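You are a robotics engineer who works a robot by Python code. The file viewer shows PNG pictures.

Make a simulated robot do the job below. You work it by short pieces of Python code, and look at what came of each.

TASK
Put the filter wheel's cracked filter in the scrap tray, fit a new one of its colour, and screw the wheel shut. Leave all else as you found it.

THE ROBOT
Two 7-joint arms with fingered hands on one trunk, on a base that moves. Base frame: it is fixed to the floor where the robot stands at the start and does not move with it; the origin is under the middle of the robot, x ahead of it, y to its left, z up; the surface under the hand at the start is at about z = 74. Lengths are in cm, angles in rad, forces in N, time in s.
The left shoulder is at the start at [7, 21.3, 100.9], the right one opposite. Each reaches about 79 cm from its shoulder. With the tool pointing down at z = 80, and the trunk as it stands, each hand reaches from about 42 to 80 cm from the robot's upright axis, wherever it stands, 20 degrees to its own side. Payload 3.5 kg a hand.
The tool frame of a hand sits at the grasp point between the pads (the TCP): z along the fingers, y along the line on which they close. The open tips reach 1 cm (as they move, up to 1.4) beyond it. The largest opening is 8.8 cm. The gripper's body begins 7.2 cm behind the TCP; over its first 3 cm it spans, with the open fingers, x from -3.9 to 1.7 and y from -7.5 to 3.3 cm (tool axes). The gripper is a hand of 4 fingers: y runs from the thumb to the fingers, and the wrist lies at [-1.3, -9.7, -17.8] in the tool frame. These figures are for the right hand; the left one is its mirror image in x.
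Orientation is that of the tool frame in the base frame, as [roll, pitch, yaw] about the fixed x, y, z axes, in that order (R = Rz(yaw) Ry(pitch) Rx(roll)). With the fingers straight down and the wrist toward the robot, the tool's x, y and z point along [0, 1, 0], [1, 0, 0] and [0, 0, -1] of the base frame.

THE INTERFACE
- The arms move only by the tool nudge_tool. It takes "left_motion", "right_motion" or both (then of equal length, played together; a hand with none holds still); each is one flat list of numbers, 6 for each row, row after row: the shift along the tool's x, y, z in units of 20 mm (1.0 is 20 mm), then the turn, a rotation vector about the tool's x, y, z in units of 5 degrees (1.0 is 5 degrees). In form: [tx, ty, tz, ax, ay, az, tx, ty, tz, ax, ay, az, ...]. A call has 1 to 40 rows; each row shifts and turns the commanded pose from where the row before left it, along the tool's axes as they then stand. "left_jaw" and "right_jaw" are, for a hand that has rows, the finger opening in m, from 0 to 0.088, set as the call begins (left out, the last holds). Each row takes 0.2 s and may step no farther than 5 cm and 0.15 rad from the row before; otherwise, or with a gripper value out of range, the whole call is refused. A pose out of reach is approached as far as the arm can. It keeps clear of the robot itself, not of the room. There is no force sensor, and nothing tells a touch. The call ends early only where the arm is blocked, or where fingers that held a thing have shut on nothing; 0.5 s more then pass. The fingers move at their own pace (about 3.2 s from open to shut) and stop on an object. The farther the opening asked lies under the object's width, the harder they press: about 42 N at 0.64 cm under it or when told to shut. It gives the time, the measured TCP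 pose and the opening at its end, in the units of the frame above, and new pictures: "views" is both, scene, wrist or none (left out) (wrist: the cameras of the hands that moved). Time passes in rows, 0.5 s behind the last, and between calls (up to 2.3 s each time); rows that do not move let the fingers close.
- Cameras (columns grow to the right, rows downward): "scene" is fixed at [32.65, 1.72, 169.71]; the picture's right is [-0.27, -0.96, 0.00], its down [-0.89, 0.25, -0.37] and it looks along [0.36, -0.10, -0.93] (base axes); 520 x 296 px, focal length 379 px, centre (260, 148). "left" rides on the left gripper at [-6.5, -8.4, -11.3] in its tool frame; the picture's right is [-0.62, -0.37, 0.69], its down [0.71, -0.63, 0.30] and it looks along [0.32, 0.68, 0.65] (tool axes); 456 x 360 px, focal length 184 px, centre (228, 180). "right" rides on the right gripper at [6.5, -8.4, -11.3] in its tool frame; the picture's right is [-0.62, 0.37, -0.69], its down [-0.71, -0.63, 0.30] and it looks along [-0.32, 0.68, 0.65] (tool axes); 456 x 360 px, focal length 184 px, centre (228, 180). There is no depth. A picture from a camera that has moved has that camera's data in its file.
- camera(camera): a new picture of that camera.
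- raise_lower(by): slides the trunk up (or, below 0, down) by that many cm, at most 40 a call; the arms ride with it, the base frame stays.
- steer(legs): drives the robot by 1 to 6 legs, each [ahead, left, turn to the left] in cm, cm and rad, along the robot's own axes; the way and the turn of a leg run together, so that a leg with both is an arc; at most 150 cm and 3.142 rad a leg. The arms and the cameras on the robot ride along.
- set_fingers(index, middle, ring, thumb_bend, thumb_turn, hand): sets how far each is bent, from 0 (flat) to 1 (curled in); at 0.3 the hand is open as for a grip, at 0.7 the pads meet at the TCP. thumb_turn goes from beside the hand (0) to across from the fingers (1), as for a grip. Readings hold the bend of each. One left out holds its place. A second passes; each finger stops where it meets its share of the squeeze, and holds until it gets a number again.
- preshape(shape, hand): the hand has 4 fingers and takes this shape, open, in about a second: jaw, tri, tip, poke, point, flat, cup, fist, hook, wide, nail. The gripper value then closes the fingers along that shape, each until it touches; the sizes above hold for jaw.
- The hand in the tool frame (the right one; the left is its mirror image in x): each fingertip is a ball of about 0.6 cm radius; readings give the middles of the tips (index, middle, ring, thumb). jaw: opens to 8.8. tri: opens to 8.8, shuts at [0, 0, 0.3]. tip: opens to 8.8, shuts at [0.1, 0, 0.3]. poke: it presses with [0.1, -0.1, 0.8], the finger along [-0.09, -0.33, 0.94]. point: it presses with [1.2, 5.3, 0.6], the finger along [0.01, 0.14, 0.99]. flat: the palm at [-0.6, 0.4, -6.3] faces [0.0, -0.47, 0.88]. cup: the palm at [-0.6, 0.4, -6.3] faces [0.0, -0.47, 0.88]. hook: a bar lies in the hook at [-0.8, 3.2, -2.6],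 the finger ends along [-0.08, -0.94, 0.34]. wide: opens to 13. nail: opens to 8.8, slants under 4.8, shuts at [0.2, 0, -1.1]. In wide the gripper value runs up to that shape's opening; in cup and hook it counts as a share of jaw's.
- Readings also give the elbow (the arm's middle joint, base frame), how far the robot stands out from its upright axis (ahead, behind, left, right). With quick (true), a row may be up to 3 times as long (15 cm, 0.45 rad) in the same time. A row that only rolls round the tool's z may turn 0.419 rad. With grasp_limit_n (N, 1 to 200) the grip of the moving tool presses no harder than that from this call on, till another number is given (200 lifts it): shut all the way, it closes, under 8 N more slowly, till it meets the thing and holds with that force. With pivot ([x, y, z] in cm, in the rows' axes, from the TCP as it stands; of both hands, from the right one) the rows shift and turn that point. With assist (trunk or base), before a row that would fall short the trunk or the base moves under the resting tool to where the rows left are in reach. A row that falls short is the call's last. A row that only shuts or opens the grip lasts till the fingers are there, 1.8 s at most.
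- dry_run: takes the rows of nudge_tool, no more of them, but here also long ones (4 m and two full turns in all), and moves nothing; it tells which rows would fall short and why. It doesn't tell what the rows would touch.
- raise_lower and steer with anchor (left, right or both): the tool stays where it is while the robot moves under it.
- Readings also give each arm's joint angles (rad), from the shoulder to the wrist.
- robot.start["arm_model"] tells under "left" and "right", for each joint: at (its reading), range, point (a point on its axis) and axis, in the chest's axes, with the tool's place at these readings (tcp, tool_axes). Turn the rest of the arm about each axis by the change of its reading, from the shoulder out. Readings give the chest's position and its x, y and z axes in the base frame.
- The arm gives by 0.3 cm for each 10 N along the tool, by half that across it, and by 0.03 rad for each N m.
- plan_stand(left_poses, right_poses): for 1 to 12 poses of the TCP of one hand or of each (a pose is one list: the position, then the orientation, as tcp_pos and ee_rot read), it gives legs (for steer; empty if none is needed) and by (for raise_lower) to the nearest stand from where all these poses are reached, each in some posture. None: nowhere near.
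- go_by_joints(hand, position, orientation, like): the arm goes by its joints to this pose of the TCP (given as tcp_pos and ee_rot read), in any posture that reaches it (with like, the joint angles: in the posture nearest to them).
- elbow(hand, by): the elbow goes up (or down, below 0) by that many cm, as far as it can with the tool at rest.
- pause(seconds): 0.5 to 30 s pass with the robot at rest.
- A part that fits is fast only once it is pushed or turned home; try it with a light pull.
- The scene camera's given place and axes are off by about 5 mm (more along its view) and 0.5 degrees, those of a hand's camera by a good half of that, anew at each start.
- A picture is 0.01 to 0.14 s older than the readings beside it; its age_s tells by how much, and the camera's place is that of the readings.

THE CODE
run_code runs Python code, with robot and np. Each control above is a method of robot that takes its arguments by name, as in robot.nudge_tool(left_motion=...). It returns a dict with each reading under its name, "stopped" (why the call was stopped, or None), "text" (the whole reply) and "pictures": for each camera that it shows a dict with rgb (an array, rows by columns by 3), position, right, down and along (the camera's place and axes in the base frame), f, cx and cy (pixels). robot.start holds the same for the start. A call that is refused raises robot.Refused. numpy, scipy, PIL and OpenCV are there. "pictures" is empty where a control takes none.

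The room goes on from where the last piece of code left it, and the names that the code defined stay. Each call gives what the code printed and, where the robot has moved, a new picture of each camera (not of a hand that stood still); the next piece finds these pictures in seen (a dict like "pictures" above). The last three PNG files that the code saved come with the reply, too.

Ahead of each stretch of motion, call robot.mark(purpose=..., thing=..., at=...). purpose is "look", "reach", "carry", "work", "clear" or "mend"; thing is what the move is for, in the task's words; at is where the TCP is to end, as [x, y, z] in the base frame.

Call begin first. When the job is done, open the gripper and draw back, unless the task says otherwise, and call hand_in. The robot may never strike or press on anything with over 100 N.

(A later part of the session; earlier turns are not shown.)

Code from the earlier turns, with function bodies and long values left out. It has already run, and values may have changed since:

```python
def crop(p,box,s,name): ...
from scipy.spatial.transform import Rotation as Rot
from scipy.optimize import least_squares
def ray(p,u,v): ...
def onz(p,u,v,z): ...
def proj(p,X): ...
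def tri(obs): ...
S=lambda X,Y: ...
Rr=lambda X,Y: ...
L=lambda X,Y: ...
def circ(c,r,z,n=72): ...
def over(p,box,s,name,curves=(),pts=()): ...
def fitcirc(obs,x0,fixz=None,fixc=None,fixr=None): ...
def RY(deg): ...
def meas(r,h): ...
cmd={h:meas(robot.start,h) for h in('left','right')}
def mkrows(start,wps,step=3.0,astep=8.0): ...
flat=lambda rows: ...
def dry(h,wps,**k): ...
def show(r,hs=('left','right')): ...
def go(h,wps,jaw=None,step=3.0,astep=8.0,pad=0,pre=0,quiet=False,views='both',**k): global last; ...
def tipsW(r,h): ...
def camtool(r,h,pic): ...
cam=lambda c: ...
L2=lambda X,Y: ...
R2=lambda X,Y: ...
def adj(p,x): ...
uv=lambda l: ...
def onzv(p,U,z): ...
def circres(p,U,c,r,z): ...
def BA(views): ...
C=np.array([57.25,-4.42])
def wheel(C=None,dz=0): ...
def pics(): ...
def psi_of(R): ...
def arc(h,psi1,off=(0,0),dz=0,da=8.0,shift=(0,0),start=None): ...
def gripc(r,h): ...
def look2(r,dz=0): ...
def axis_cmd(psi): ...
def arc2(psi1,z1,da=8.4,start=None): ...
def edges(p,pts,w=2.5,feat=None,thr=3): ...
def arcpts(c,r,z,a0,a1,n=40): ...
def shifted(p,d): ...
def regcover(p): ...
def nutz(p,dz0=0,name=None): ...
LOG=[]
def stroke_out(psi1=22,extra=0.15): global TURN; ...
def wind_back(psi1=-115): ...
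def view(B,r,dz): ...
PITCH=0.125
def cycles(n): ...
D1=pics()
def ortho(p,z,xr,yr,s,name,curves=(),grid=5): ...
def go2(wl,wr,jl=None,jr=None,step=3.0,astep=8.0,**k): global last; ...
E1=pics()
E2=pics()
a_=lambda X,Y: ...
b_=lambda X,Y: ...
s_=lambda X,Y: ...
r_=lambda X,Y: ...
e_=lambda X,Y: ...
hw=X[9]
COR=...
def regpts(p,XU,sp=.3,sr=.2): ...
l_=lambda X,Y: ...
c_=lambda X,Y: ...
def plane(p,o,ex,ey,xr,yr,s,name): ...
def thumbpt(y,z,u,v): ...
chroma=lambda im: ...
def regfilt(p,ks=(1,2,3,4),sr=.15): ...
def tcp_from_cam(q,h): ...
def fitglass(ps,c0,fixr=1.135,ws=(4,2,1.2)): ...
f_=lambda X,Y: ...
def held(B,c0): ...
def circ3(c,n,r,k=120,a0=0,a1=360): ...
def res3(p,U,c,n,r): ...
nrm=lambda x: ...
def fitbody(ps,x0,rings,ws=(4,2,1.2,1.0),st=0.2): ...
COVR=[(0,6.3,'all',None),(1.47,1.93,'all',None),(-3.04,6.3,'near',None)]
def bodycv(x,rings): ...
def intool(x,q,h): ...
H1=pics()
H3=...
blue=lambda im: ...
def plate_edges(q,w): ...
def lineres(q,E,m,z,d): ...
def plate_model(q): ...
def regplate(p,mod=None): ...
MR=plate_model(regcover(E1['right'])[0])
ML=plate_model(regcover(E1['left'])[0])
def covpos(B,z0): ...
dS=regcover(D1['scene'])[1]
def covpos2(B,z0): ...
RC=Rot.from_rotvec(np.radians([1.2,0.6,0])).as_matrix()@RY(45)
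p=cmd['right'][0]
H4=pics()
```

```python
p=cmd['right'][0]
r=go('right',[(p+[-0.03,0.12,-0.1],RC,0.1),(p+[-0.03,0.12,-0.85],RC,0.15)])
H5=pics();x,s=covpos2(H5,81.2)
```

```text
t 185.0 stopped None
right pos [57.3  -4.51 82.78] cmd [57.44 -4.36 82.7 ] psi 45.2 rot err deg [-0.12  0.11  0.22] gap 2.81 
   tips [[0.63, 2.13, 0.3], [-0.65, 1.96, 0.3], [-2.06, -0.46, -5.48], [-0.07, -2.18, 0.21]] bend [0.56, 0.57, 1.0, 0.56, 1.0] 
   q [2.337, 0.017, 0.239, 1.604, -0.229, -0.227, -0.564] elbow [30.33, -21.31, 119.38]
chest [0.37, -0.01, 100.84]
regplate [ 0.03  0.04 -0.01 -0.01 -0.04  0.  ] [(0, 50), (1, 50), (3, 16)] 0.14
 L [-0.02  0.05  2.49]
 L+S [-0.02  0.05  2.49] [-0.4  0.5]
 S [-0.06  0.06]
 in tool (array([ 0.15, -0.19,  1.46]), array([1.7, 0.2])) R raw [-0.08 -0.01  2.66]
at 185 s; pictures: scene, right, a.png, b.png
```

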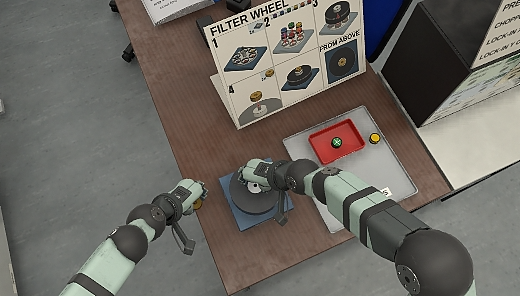

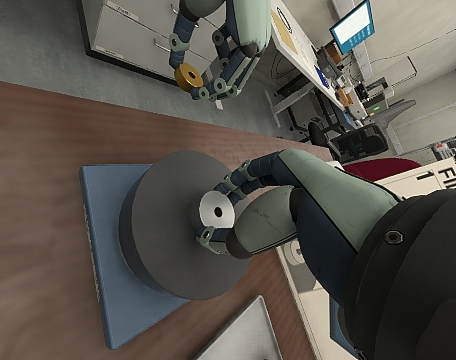

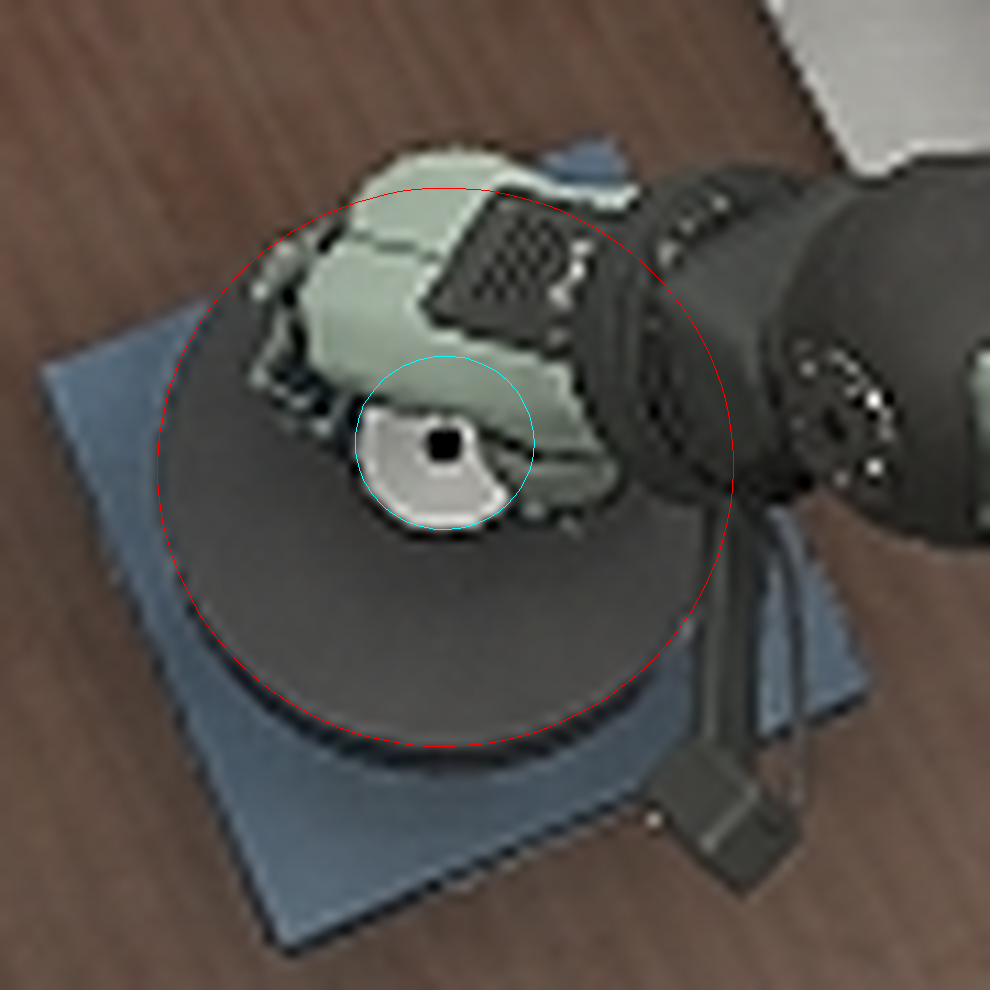

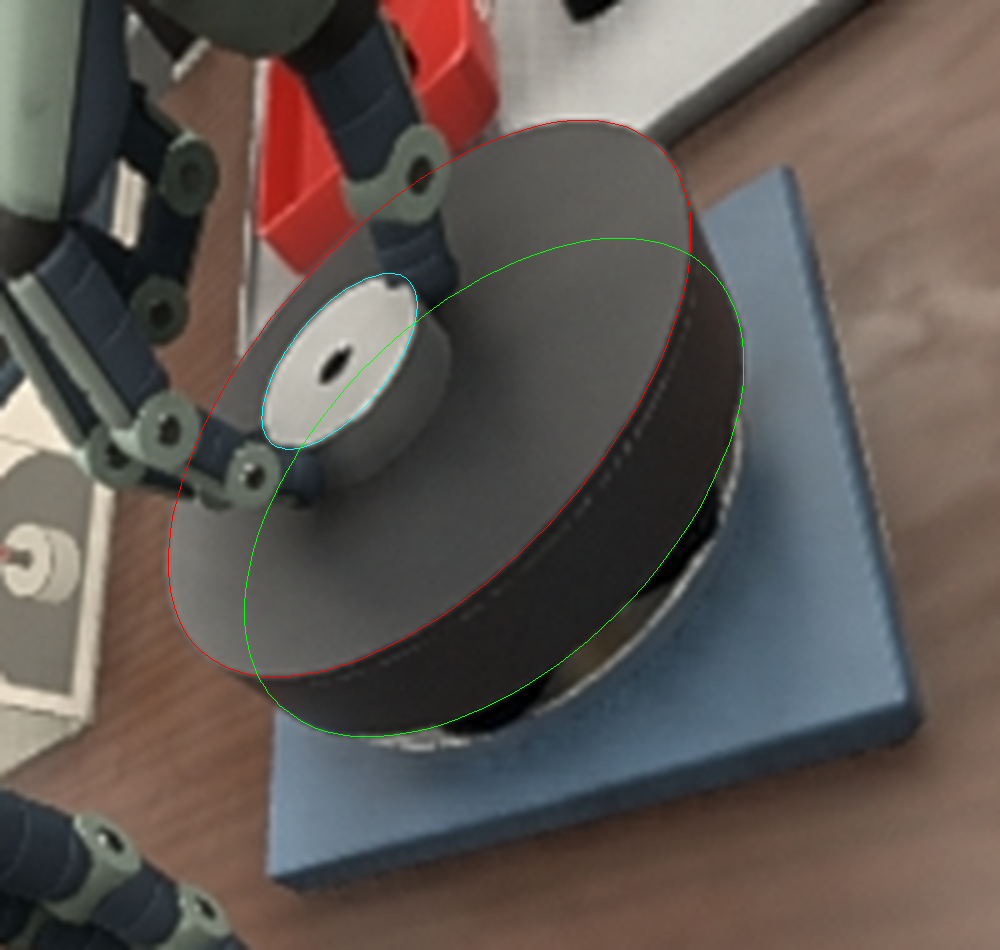

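```python
p=cmd['right'][0]
r=go('right',[(p+[0.02,-0.04,-1.3],RC,0.26)],quiet=True)
H6=pics();x,s=covpos2(H6,79.9)
if abs(x[2]-78.67-1.19)<0.15:
    r=go('right',[(p+[0.02,-0.04,-2.57],RC,0.26)])
    H7=pics();x,s=covpos2(H7,78.7)
    crop(H7['right'],(110,140,290,320),5,'c.png')
```

```text
regplate [ 0.04  0.01 -0.01 -0.02 -0.03 -0.01] [(0, 50), (1, 50), (3, 16)] 0.13
 L [0.03 0.06 1.24]
 L+S [0.   0.08 1.26] [-0.  0.]
 S [-0.03  0.07]
 in tool (array([ 0.14, -0.21,  1.45]), array([1.2, 0. ])) R raw [-0.09  0.03  1.49]
t 187.8 stopped None
right pos [57.41 -4.38 80.19] cmd [57.46 -4.4  80.13] psi 45.2 rot err deg [-0.   -0.02  0.16] gap 2.82 
   tips [[0.63, 2.13, 0.3], [-0.65, 1.96, 0.3], [-2.06, -0.46, -5.48], [-0.07, -2.18, 0.21]] bend [0.57, 0.57, 1.0, 0.55, 1.0] 
   q [2.278, 0.009, 0.232, 1.593, -0.234, -0.18, -0.581] elbow [31.15, -21.01, 118.02]
chest [0.36, -0.03, 100.84]
regplate [ 0.04  0.02 -0.01 -0.04 -0.05  0.06] [(0, 50), (1, 50), (2, 5), (3, 16)] 0.13
 L [ 0.03  0.07 -0.  ]
 L+S [ 0.04  0.07 -0.01] [-0.3  0. ]
 S [0.02 0.08]
 in tool (array([ 0.13, -0.21,  1.46]), array([1.2, 0.1])) R raw [-0.03  0.    0.23]
at 188 s; pictures: scene, right, a.png, b.png, c.png
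```

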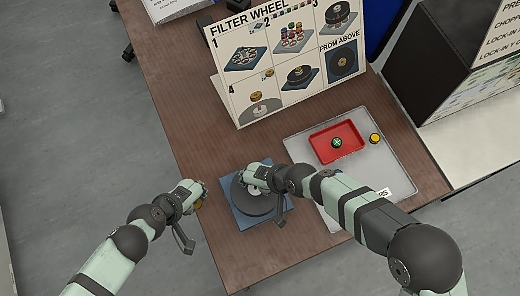

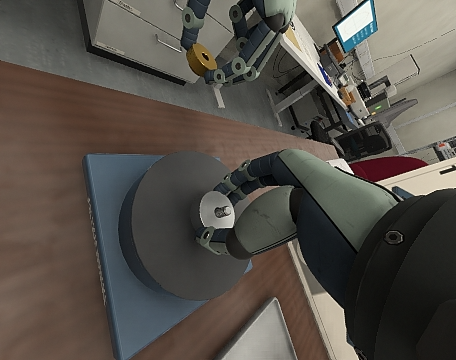

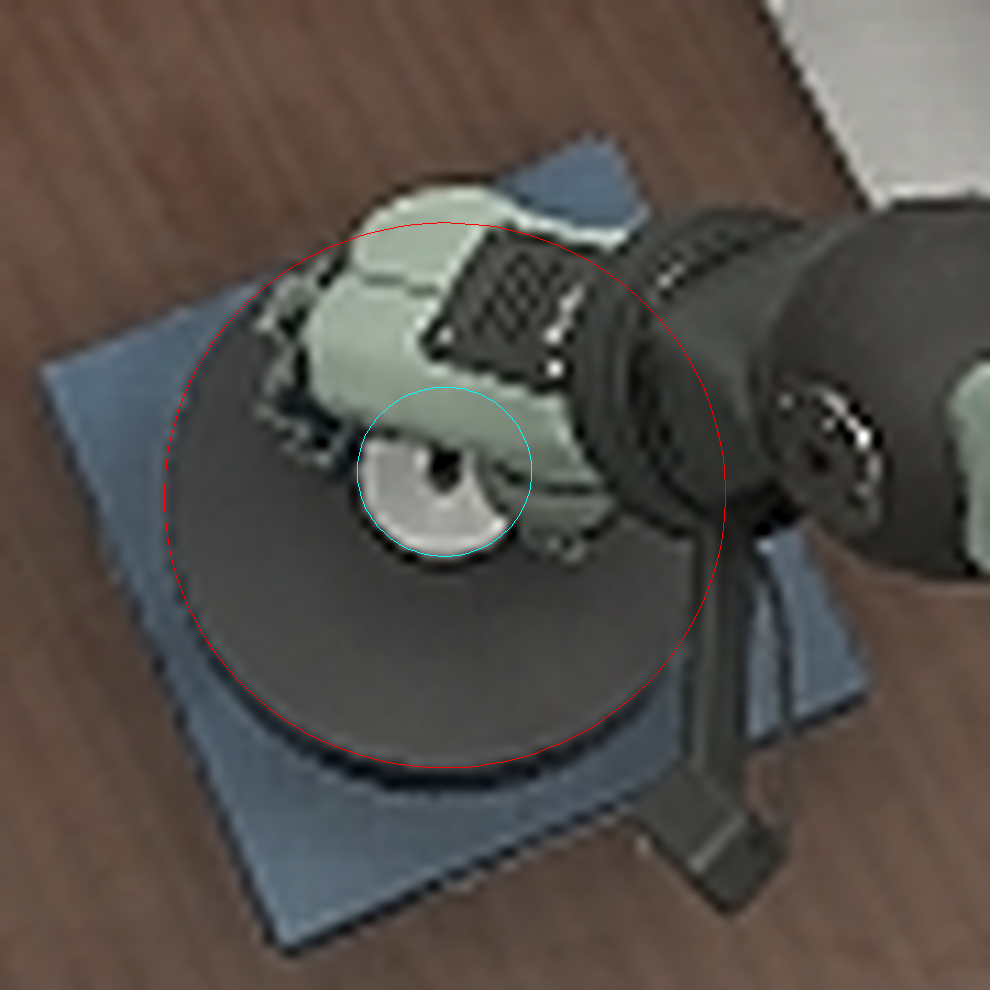

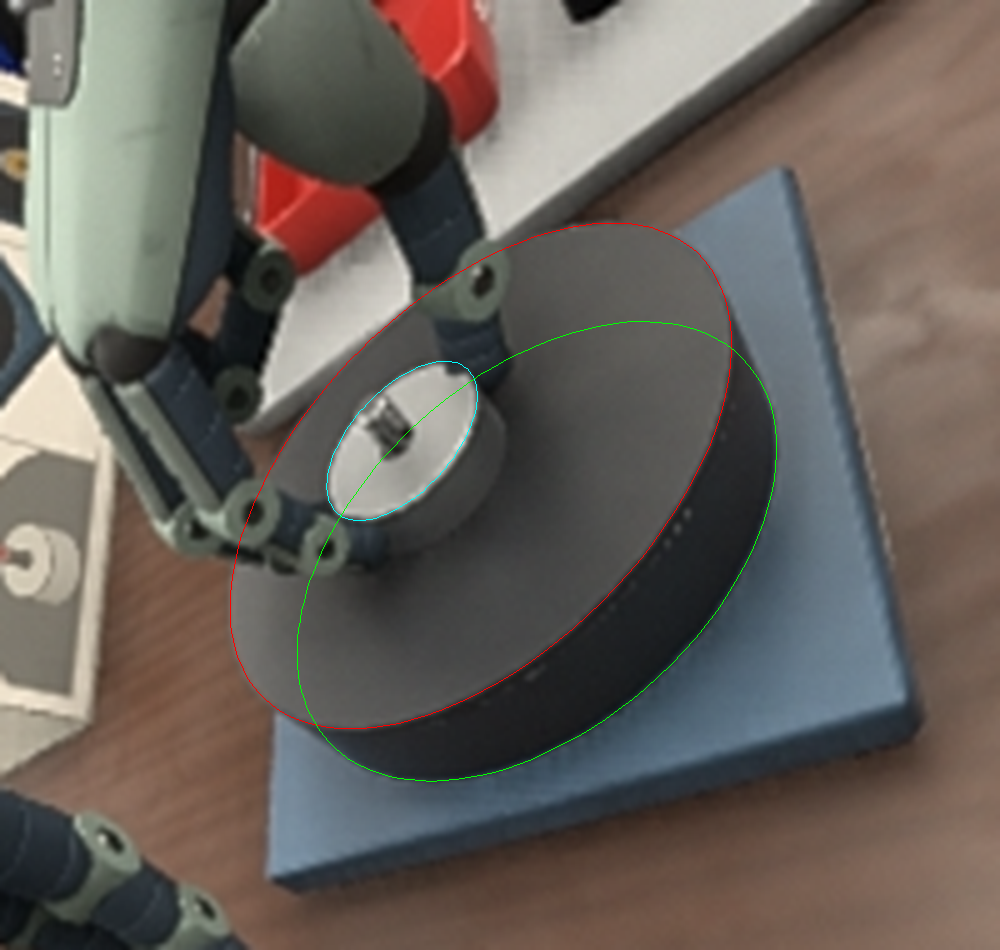

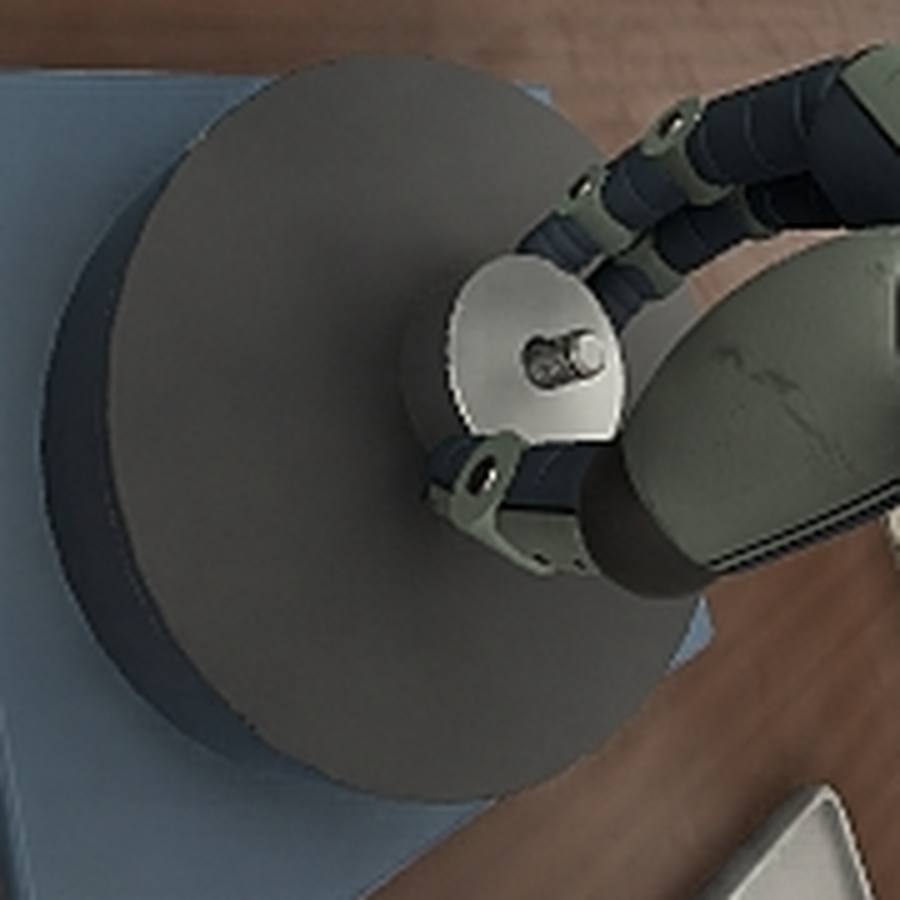

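```python
robot.mark(purpose='clear',thing='filter wheel cover',at=[57.5,-4.4,84.0])
p=cmd['right'][0]
r=go('right',[(p+[0,0,3.9],RY(45),1.3)],jaw=5.3,pre=1,quiet=True)
I0=pics();covpos2(I0,78.7)
robot.mark(purpose='carry',thing='filter wheel nut',at=[57.3,-4.4,82.2])
pl,Rl=cmd['left']
r=go2([(pl+[0,-0.5,2.2],RY(-42),0.6),([57.45,-4.2,84.7],RY(22),2.0),([57.48,-4.17,83.5],RY(22),0.45)],[([59.5,-11,84.5],RY(50),2.4),([63.5,-21.5,82.3],RY(60),2.4)])
I1=pics()
crop(I1['left'],(205,180,300,255),11,'a.png');crop(I1['right'],(110,10,240,110),8,'b.png')
```

```text
regplate [ 0.03  0.02 -0.01 -0.04 -0.06  0.05] [(0, 50), (1, 50), (2, 5), (3, 16)] 0.14
 L [ 0.04  0.07 -0.02]
 L+S [ 0.03  0.08 -0.01] [0. 0.]
 S [0.02 0.1 ]
 in tool (array([ 0.07, -0.24,  5.18]), array([ 0.1, -0. ])) R raw [-0.04 -0.13  0.2 ]
t 194.1 stopped None
left pos [57.38 -4.21 83.77] cmd [57.48 -4.17 83.5 ] psi 21.9 rot err deg [-0.09 -0.07 -0.1 ] gap 2.07 
   tips [[-0.77, 1.57, 0.25], [0.66, 1.79, 0.4], [2.1, -0.34, -5.48], [-0.03, -1.76, 0.17]] bend [0.61, 0.59, 1.0, 0.6, 1.0] 
   q [2.063, -0.284, 1.021, 1.133, 1.276, -0.075, 0.199] elbow [31.98, 10.76, 112.95]
right pos [ 63.7  -21.25  82.41] cmd [ 63.5 -21.5  82.3] psi 60.1 rot err deg [0.01 0.32 0.12] gap 5.33 
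   tips [[0.76, 3.21, 0.25], [-0.73, 3.18, 0.29], [-2.06, -0.61, -4.64], [0.03, -3.34, 0.26]] bend [0.46, 0.46, 0.95, 0.45, 1.0] 
   q [2.066, 0.328, 0.112, 1.037, -0.522, -0.766, -0.899] elbow [33.21, -30.46, 111.77]
chest [0.39, -0.09, 100.86]
at 194 s; pictures: scene, right, left, a.png, b.png
```

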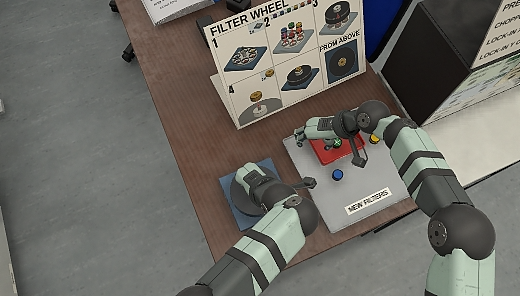

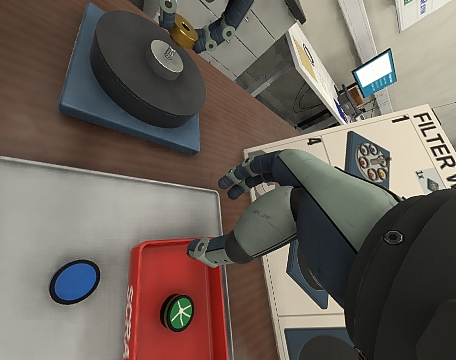

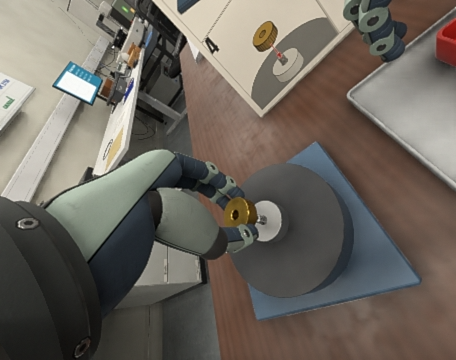

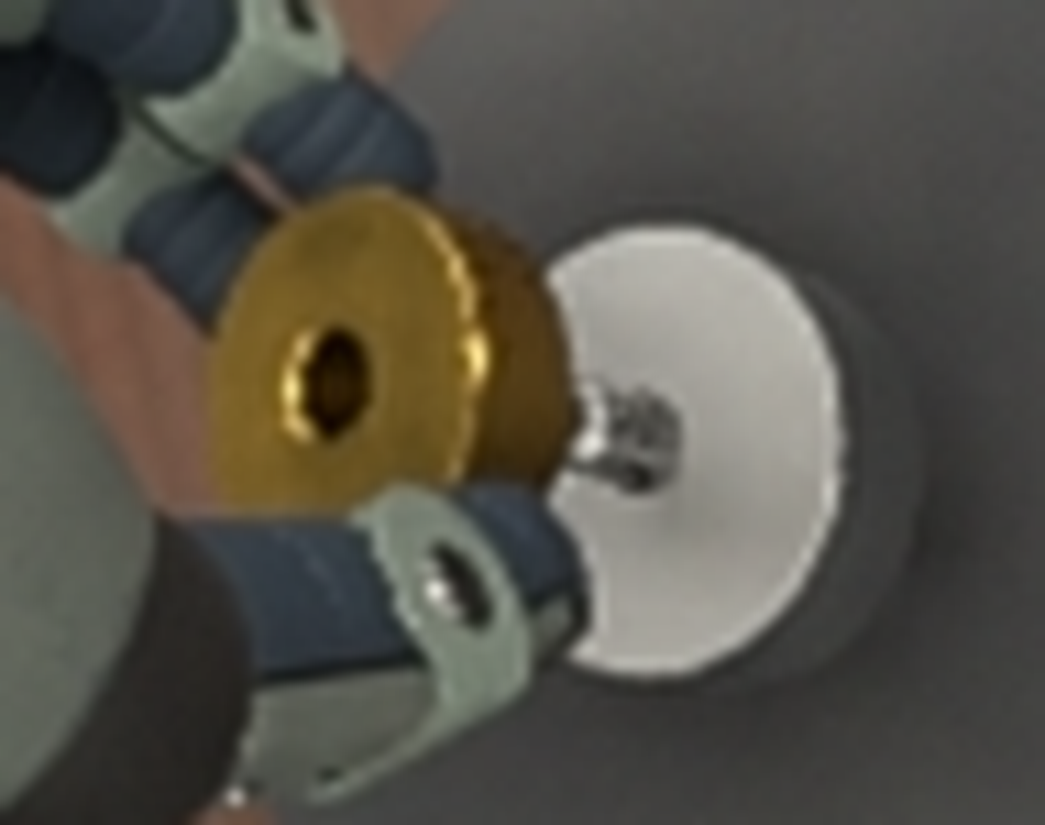

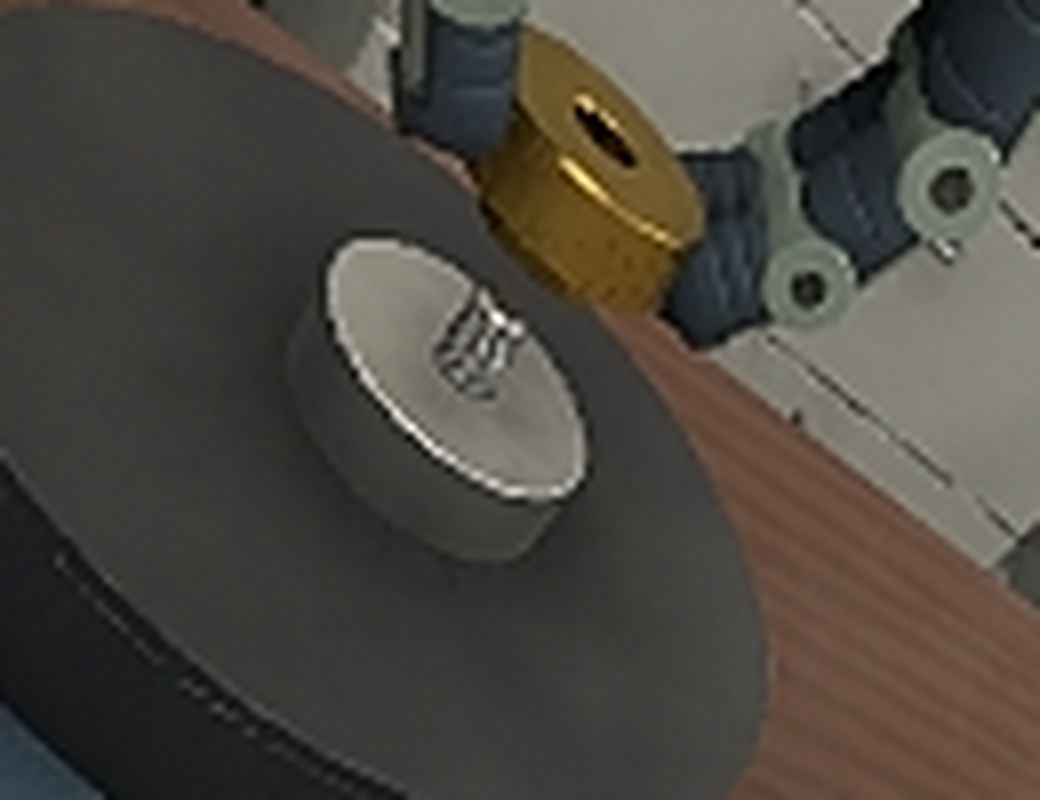

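```python
CO=np.array([0.03,0.07,0])
yel=lambda im:im[...,0]-im[...,2]
NUTR=[(0,1.5,'all',yel),(0,0.41,'all',None),(-1.0,1.5,'near',None)]
def regc(p,co=CO):
    x=fitbody([p],[*C,78.67,0,0],COVR)
    Rc=Rot.from_rotvec(np.cross(nrm(x),[0,0,1])).as_matrix();q=dict(p)
    q['position']=np.r_[C,78.67]+co+Rc@(p['position']-x[:3])
    for k in('right','down','along'):q[k]=Rc@p[k]
    return q
for l in LOG[-7:-1]:
    q=regc(l[3]['left'],0);x=fitbody([q],[*C,81.65+PITCH*l[0]/360,0,0],NUTR,ws=(1.5,1.2,1));print(l[:2],(x[:3]-np.r_[C,81.65+PITCH*l[0]/360]).round(2),np.degrees(x[3:]).round(1),intool(x,q,'left'))
def nutpos(B,z0,ws=(2,1.5,1.2,1)):
    qL=regc(B['left']);qR=regc(B['right'])
    x=np.r_[z0,0,0] if np.size(z0)==3 else np.array(z0)
    for n,ps in(('both',[qL,qR]),('L',[qL]),('R',[qR])):
        y=fitbody(ps,x,NUTR,ws=ws)
        if n=='both':x=y
        print(' ',n,'top',(y[:3]-np.r_[C,81.65]).round(2),'tilt',np.degrees(y[3:]).round(1),'foot',(y[:3]-1.5*nrm(y)-np.r_[C,0]).round(2))
    print('  in tool',intool(x,qL,'left'))
    cv=bodycv(x,NUTR)+[circ(C,.4,81.35),circ(C+CO[:2],1.93,80.14)]
    over(qL,(205,180,300,255),11,'a.png',cv);over(qR,(140,5,215,90),13,'b.png',cv);return x
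qL=regc(I1['left']);qR=regc(I1['right'])
h=tri([(qL,205+335/11,180+385/11),(qR,110+604/8,10+134/8)]);print(h)
print('stud',tri([(qL,205+590/11,180+420/11),(qR,110+501/8,10+313/8)]))
x=nutpos(I1,h[0])
```

```text
(1095.0, 'end') [ 0.06  0.04 -0.1 ] [ 0.  -2.6] (array([0.08, 0.19, 0.13]), array([-2.7, -0.7]))
(1095.0, 'back') [-0.03  0.02  0.04] [1.7 0.8] (array([-0.03,  0.03, -0.05]), array([ 1.5, -1.3]))
(1232.0, 'end') [ 0.12  0.13 -0.22] [ 0.3 -3.8] (array([-0.05,  0.17,  0.3 ]), array([-4.1, -0.8]))
(1232.0, 'back') [-0.02 -0.01  0.01] [1.7 1.4] (array([ 0.05,  0.09, -0.  ]), array([ 1.2, -1.9]))
(1369.0, 'end') [ 0.07  0.08 -0.16] [ 0.  -2.9] (array([0.05, 0.13, 0.23]), array([-2.9, -0.4]))
(1369.0, 'back') [-0.   -0.   -0.01] [1.7 1.3] (array([0.09, 0.21, 0.08]), array([ 1. , -1.7]))
(array([57.21, -4.13, 83.74]), [0.01, 0.01])
stud (array([57.18, -4.72, 81.34]), [0.03, 0.03])
  both top [-0.02  0.31  2.04] tilt [-0.7  5.1] foot [ 0.    0.18 82.2 ]
  L top [0.07 0.44 1.87] tilt [-0.6  3. ] foot [8.000e-02 3.600e-01 8.202e+01]
  R top [-0.03  0.12  2.15] tilt [-0.7  5.9] foot [-1.000e-02 -3.000e-02  8.231e+01]
  in tool (array([-0.01,  0.03,  0.01]), array([5.1, 1.6]))
at 194 s; pictures: a.png, b.png
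```

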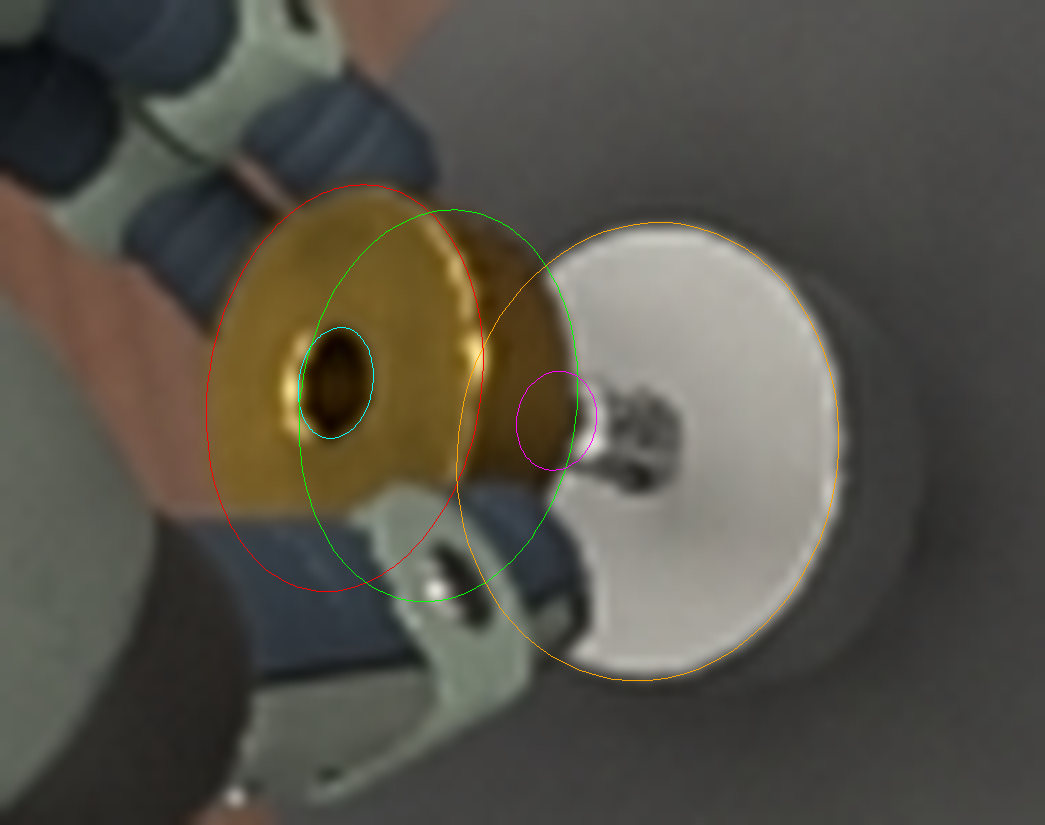

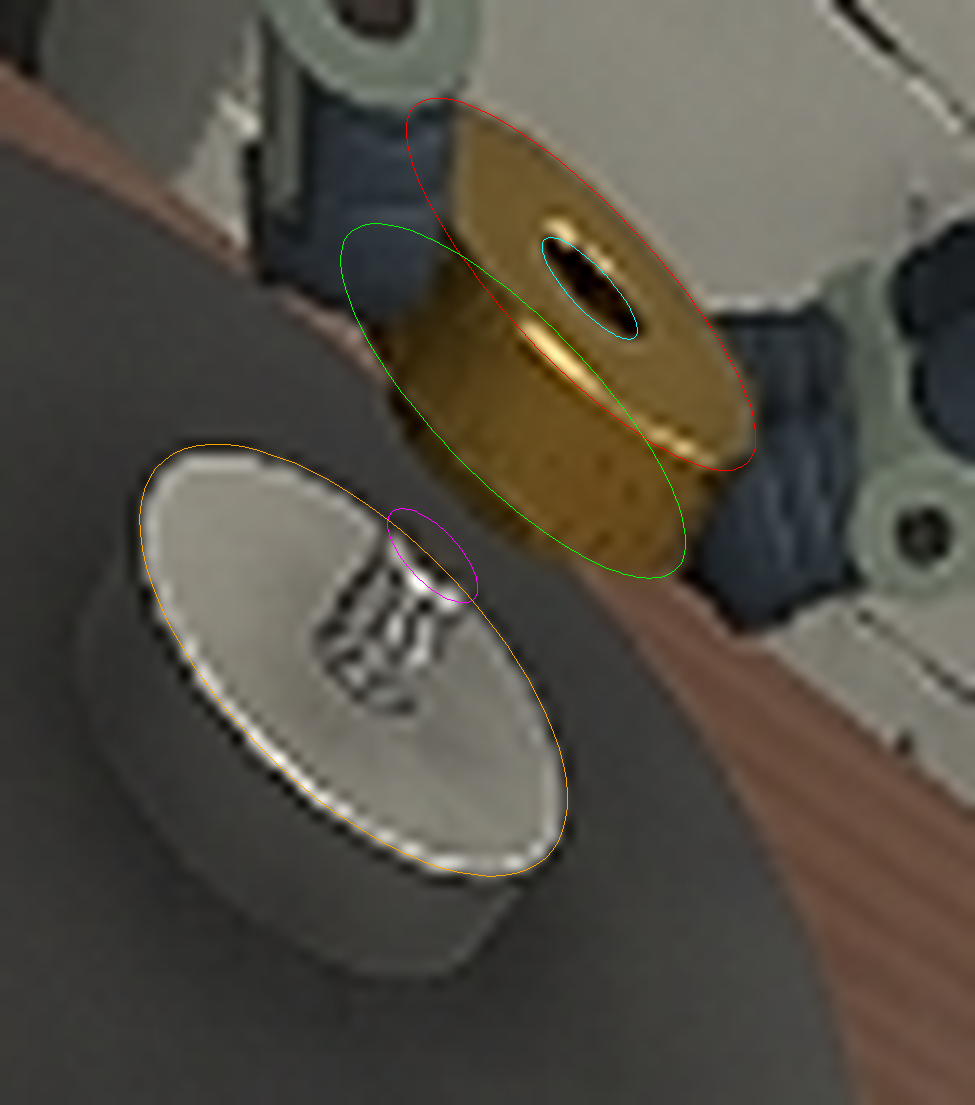

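```python
RT=Rot.from_rotvec(np.radians([5.4,0.7,0])).as_matrix()@RY(22)
Rz=lambda d:Rot.from_euler('z',d,degrees=True).as_matrix()
p=cmd['left'][0]+[0.02,-0.33,-0.55]
t=dry('left',[(p,RT),(p+[0,0,-1],RT)]+[(p+[0,0,-1],Rz(-8*i)@RT) for i in range(1,18)])[0]['text'];print(t)
if t.startswith('every'):
    r=go('left',[(p,RT,0.2,1.5)])
    I2=pics();x=nutpos(I2,[*C,83.14])
```

```text
every row is in reach
left fingertips at the last pose, as now bent (base frame): [[56.0, -5.8, 81.8], [57.3, -6.6, 81.7], [59.0, -4.8, 87.8], [58.1, -3.0, 81.9]]
t 195.6 stopped None
left pos [57.34 -4.73 82.99] cmd [57.5  -4.5  82.95] psi 21.8 rot err deg [-0.2  -0.42 -0.14] gap 2.09 
   tips [[-0.66, 1.53, 0.3], [0.63, 1.64, 0.47], [2.1, -0.34, -5.48], [-0.09, -1.84, 0.26]] bend [0.61, 0.59, 1.0, 0.6, 1.0] 
   q [1.962, -0.372, 1.086, 0.929, 1.415, 0.003, 0.044] elbow [32.12, 8.38, 109.63]
chest [0.43, -0.22, 100.88]
  both top [-0.03 -0.15  1.35] tilt [-0.4 -0.1] foot [-2.00e-02 -1.40e-01  8.15e+01]
  L top [0.13 0.1  1.07] tilt [-0.2 -2.1] foot [ 0.13  0.15 81.22]
  R top [-0.   -0.03  1.29] tilt [-1.2 -0.6] foot [ 3.000e-02 -1.000e-02  8.144e+01]
  in tool (array([-0.01,  0.01, -0.  ]), array([5.1, 1.3]))
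at 196 s; pictures: scene, left, a.png, b.png
```

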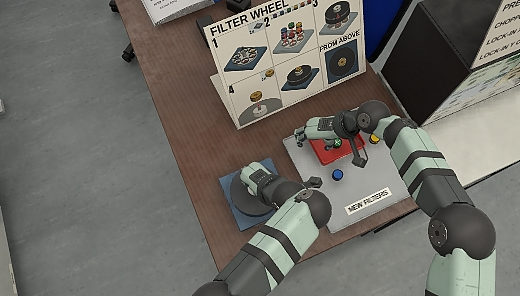

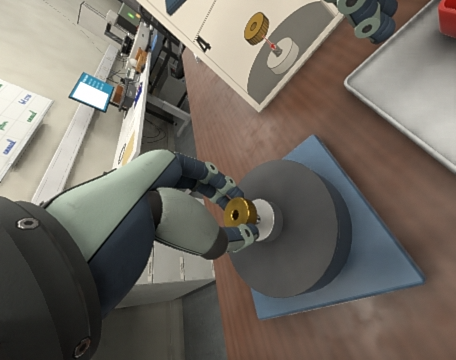

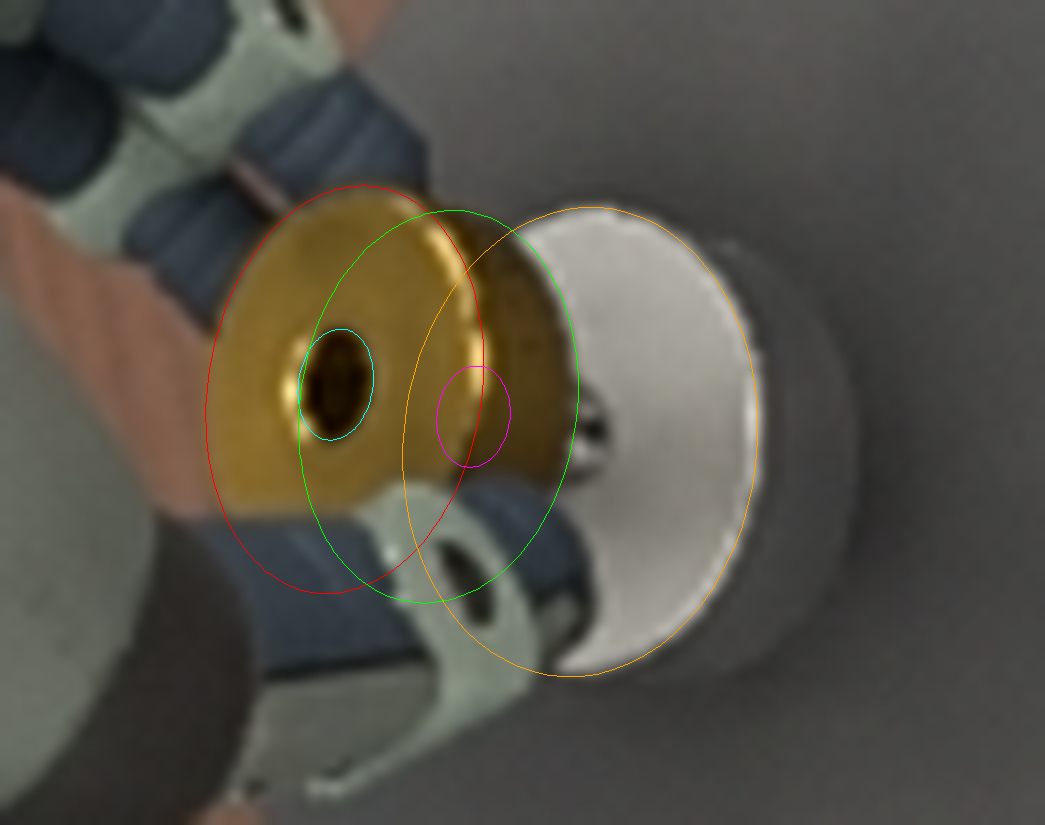

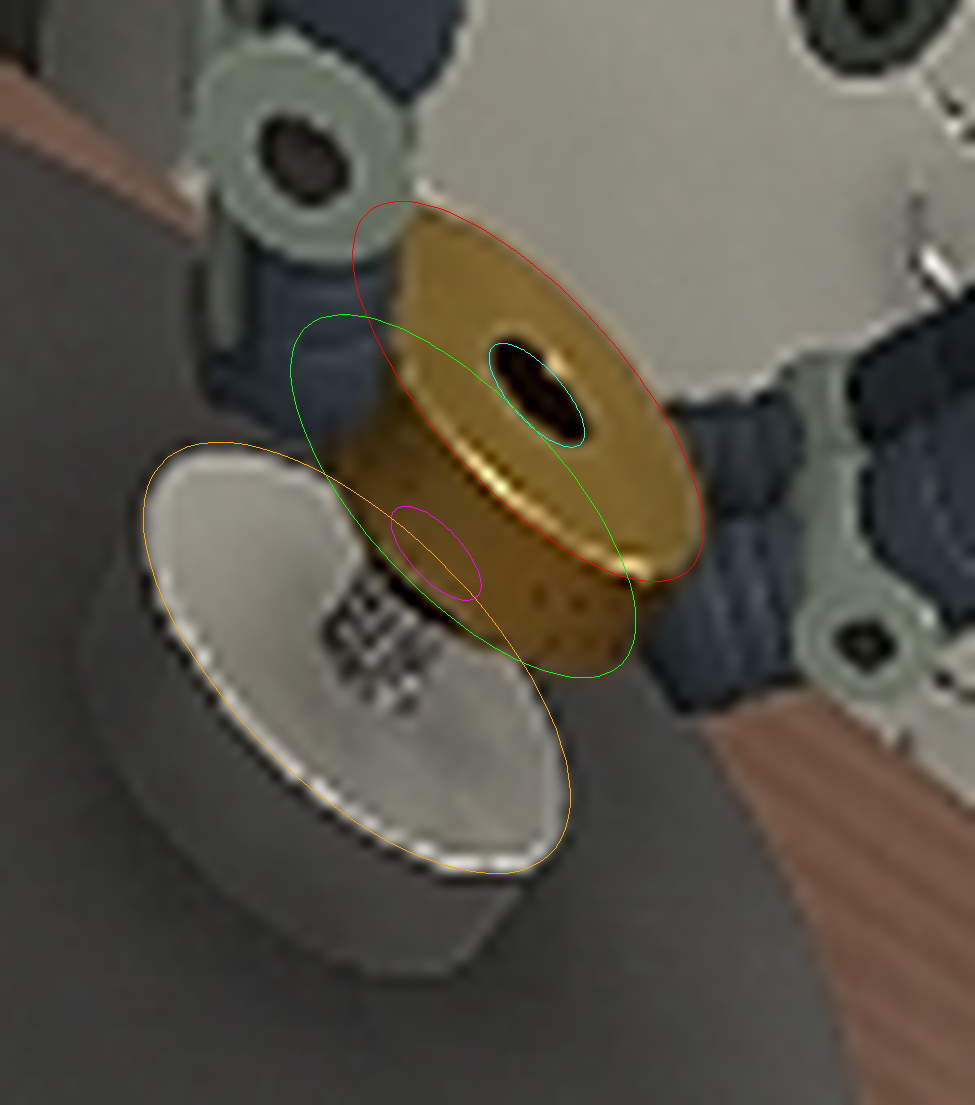

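```python
p=cmd['left'][0]
r=go('left',[(p+[0.0,0.08,-0.04],RT,0.1),(p+[0.0,0.08,-0.55],RT,0.13)])
I3=pics();x=nutpos(I3,[*C,82.5])
```

```text
t 197.1 stopped None
left pos [57.27 -4.61 82.58] cmd [57.5  -4.42 82.4 ] psi 21.8 rot err deg [-0.2  -0.42 -0.14] gap 2.09 
   tips [[-0.66, 1.53, 0.3], [0.63, 1.64, 0.47], [2.1, -0.34, -5.48], [-0.09, -1.84, 0.26]] bend [0.61, 0.59, 1.0, 0.6, 1.0] 
   q [1.953, -0.368, 1.08, 0.939, 1.408, 0.012, 0.054] elbow [32.03, 8.11, 109.56]
chest [0.41, -0.21, 100.88]
  both top [-0.03 -0.06  0.81] tilt [-0.1  0.8] foot [-3.000e-02 -8.000e-02  8.096e+01]
  L top [0.03 0.05 0.69] tilt [0.  0.2] foot [2.000e-02 5.000e-02 8.084e+01]
  R top [-0.03 -0.1   0.84] tilt [-0.4  1. ] foot [-2.000e-02 -1.300e-01  8.099e+01]
  in tool (array([-0.01,  0.02, -0.  ]), array([5.9, 2. ]))
at 197 s; pictures: scene, left, a.png, b.png
```

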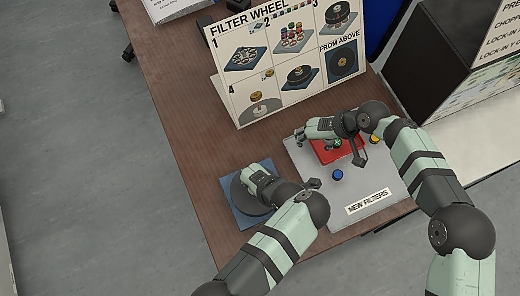

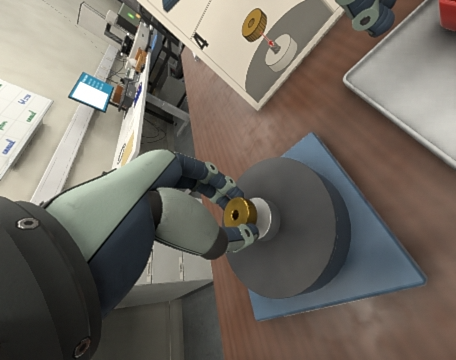

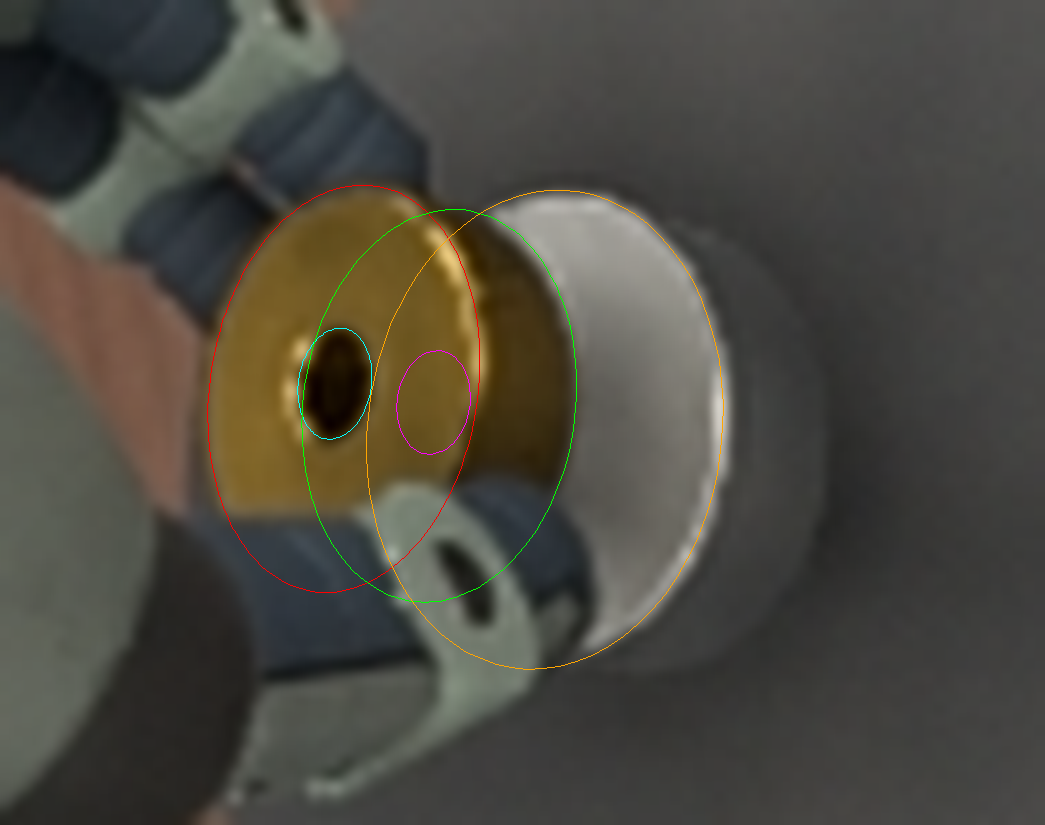

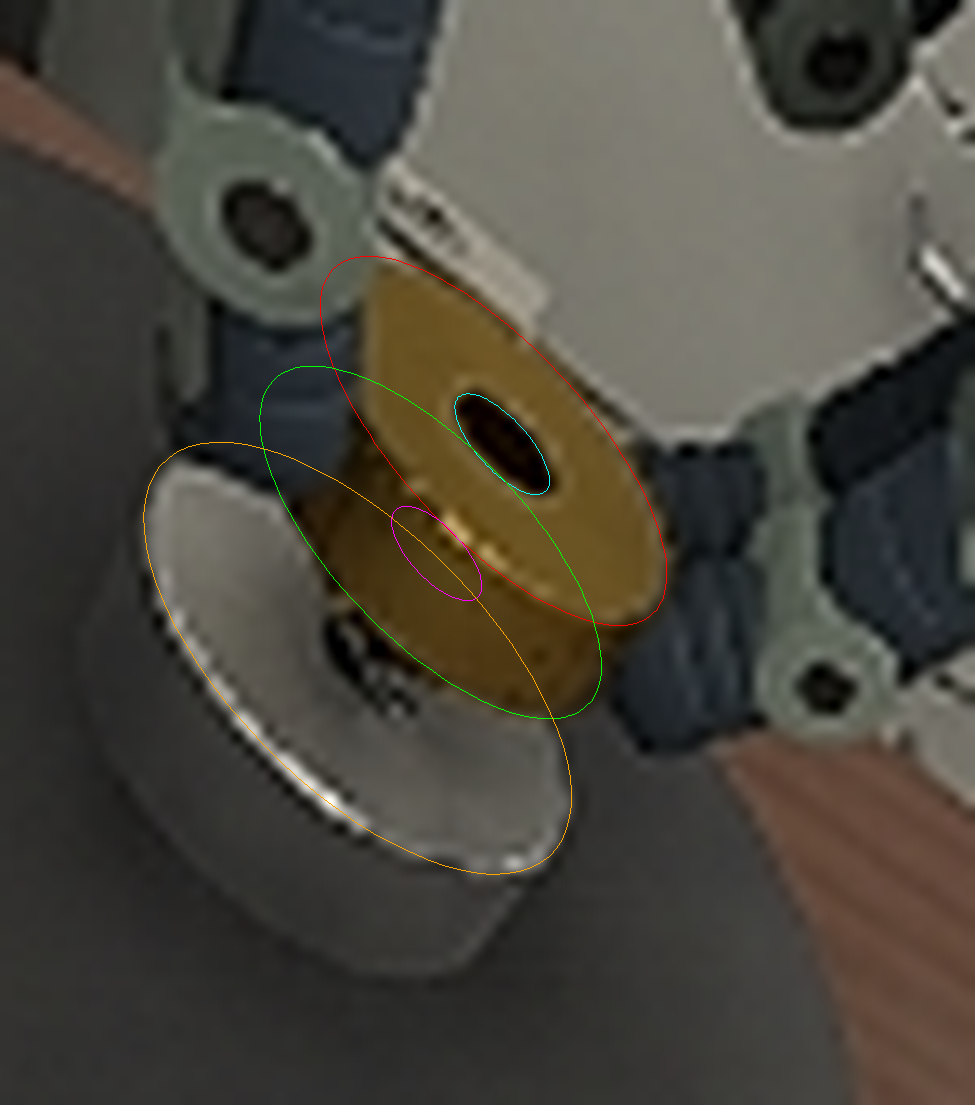

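```python
def axis_cmd(psi):
    s=(psi+115)/137; return np.array([57.41+0.11*s,-4.32-0.07*s])
robot.mark(purpose='work',thing='filter wheel nut',at=[57.25,-4.42,81.7])
z0=cmd['left'][0][2]-0.45
r=go('left',[(np.r_[axis_cmd(22),z0],RT,0.12)])
I4=pics();x=nutpos(I4,[*C,82.2])
if x[2]-81.65<0.62 and np.abs(np.degrees(x[3:])).max()<4:
    n=20;w=[(np.r_[axis_cmd(22-137*i/n),z0-0.07*i/n],Rz(-137*i/n)@RT,5,30) for i in range(1,n+1)]
    r=go('left',w);TIN=137
    I5=pics();x=nutpos(I5,[*C,82.1])
```

```text
t 198.0 stopped None
left pos [57.36 -4.65 82.37] cmd [57.52 -4.39 81.95] psi 21.8 rot err deg [-0.3  -0.46 -0.19] gap 2.14 
   tips [[-0.66, 1.53, 0.3], [0.73, 1.71, 0.38], [2.1, -0.34, -5.48], [-0.09, -1.84, 0.26]] bend [0.61, 0.59, 1.0, 0.6, 1.0] 
   q [1.972, -0.377, 1.035, 0.96, 1.375, -0.03, 0.082] elbow [32.44, 8.09, 109.9]
chest [0.38, -0.26, 100.8]
  both top [ 0.   -0.03  0.53] tilt [ 0.3 -0.3] foot [-1.000e-02 -2.000e-02  8.068e+01]
  L top [0.12 0.13 0.34] tilt [ 1.4 -2.5] foot [8.000e-02 1.900e-01 8.049e+01]
  R top [0.03 0.15 0.42] tilt [-0.3 -1. ] foot [3.000e-02 1.700e-01 8.057e+01]
  in tool (array([0.01, 0.08, 0.05]), array([4.6, 1.9]))
t 202.4 stopped None
left pos [57.47 -4.44 82.24] cmd [57.41 -4.32 81.88] psi -115.3 rot err deg [ 0.07 -0.04 -0.21] gap 2.13 
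   tips [[-0.8, 1.64, 0.33], [0.72, 1.85, 0.43], [2.1, -0.34, -5.48], [-0.07, -1.83, 0.21]] bend [0.6, 0.59, 1.0, 0.6, 1.0] 
   q [1.881, -0.024, 0.719, 0.84, -0.005, -1.152, -1.751] elbow [35.71, 18.86, 107.88]
chest [0.41, -0.17, 100.83]
  both top [-0.01 -0.01  0.46] tilt [0.1 0.3] foot [-1.000e-02 -2.000e-02  8.061e+01]
  L top [-0.03  0.05  0.52] tilt [0.  0.3] foot [-3.000e-02  5.000e-02  8.067e+01]
  R top [0.12 0.45 0.24] tilt [ 3.9 -2.4] foot [1.000e-02 5.100e-01 8.039e+01]
  in tool (array([0.05, 0.11, 0.03]), array([5.5, 1. ]))
at 202 s; pictures: scene, left, a.png, b.png
```

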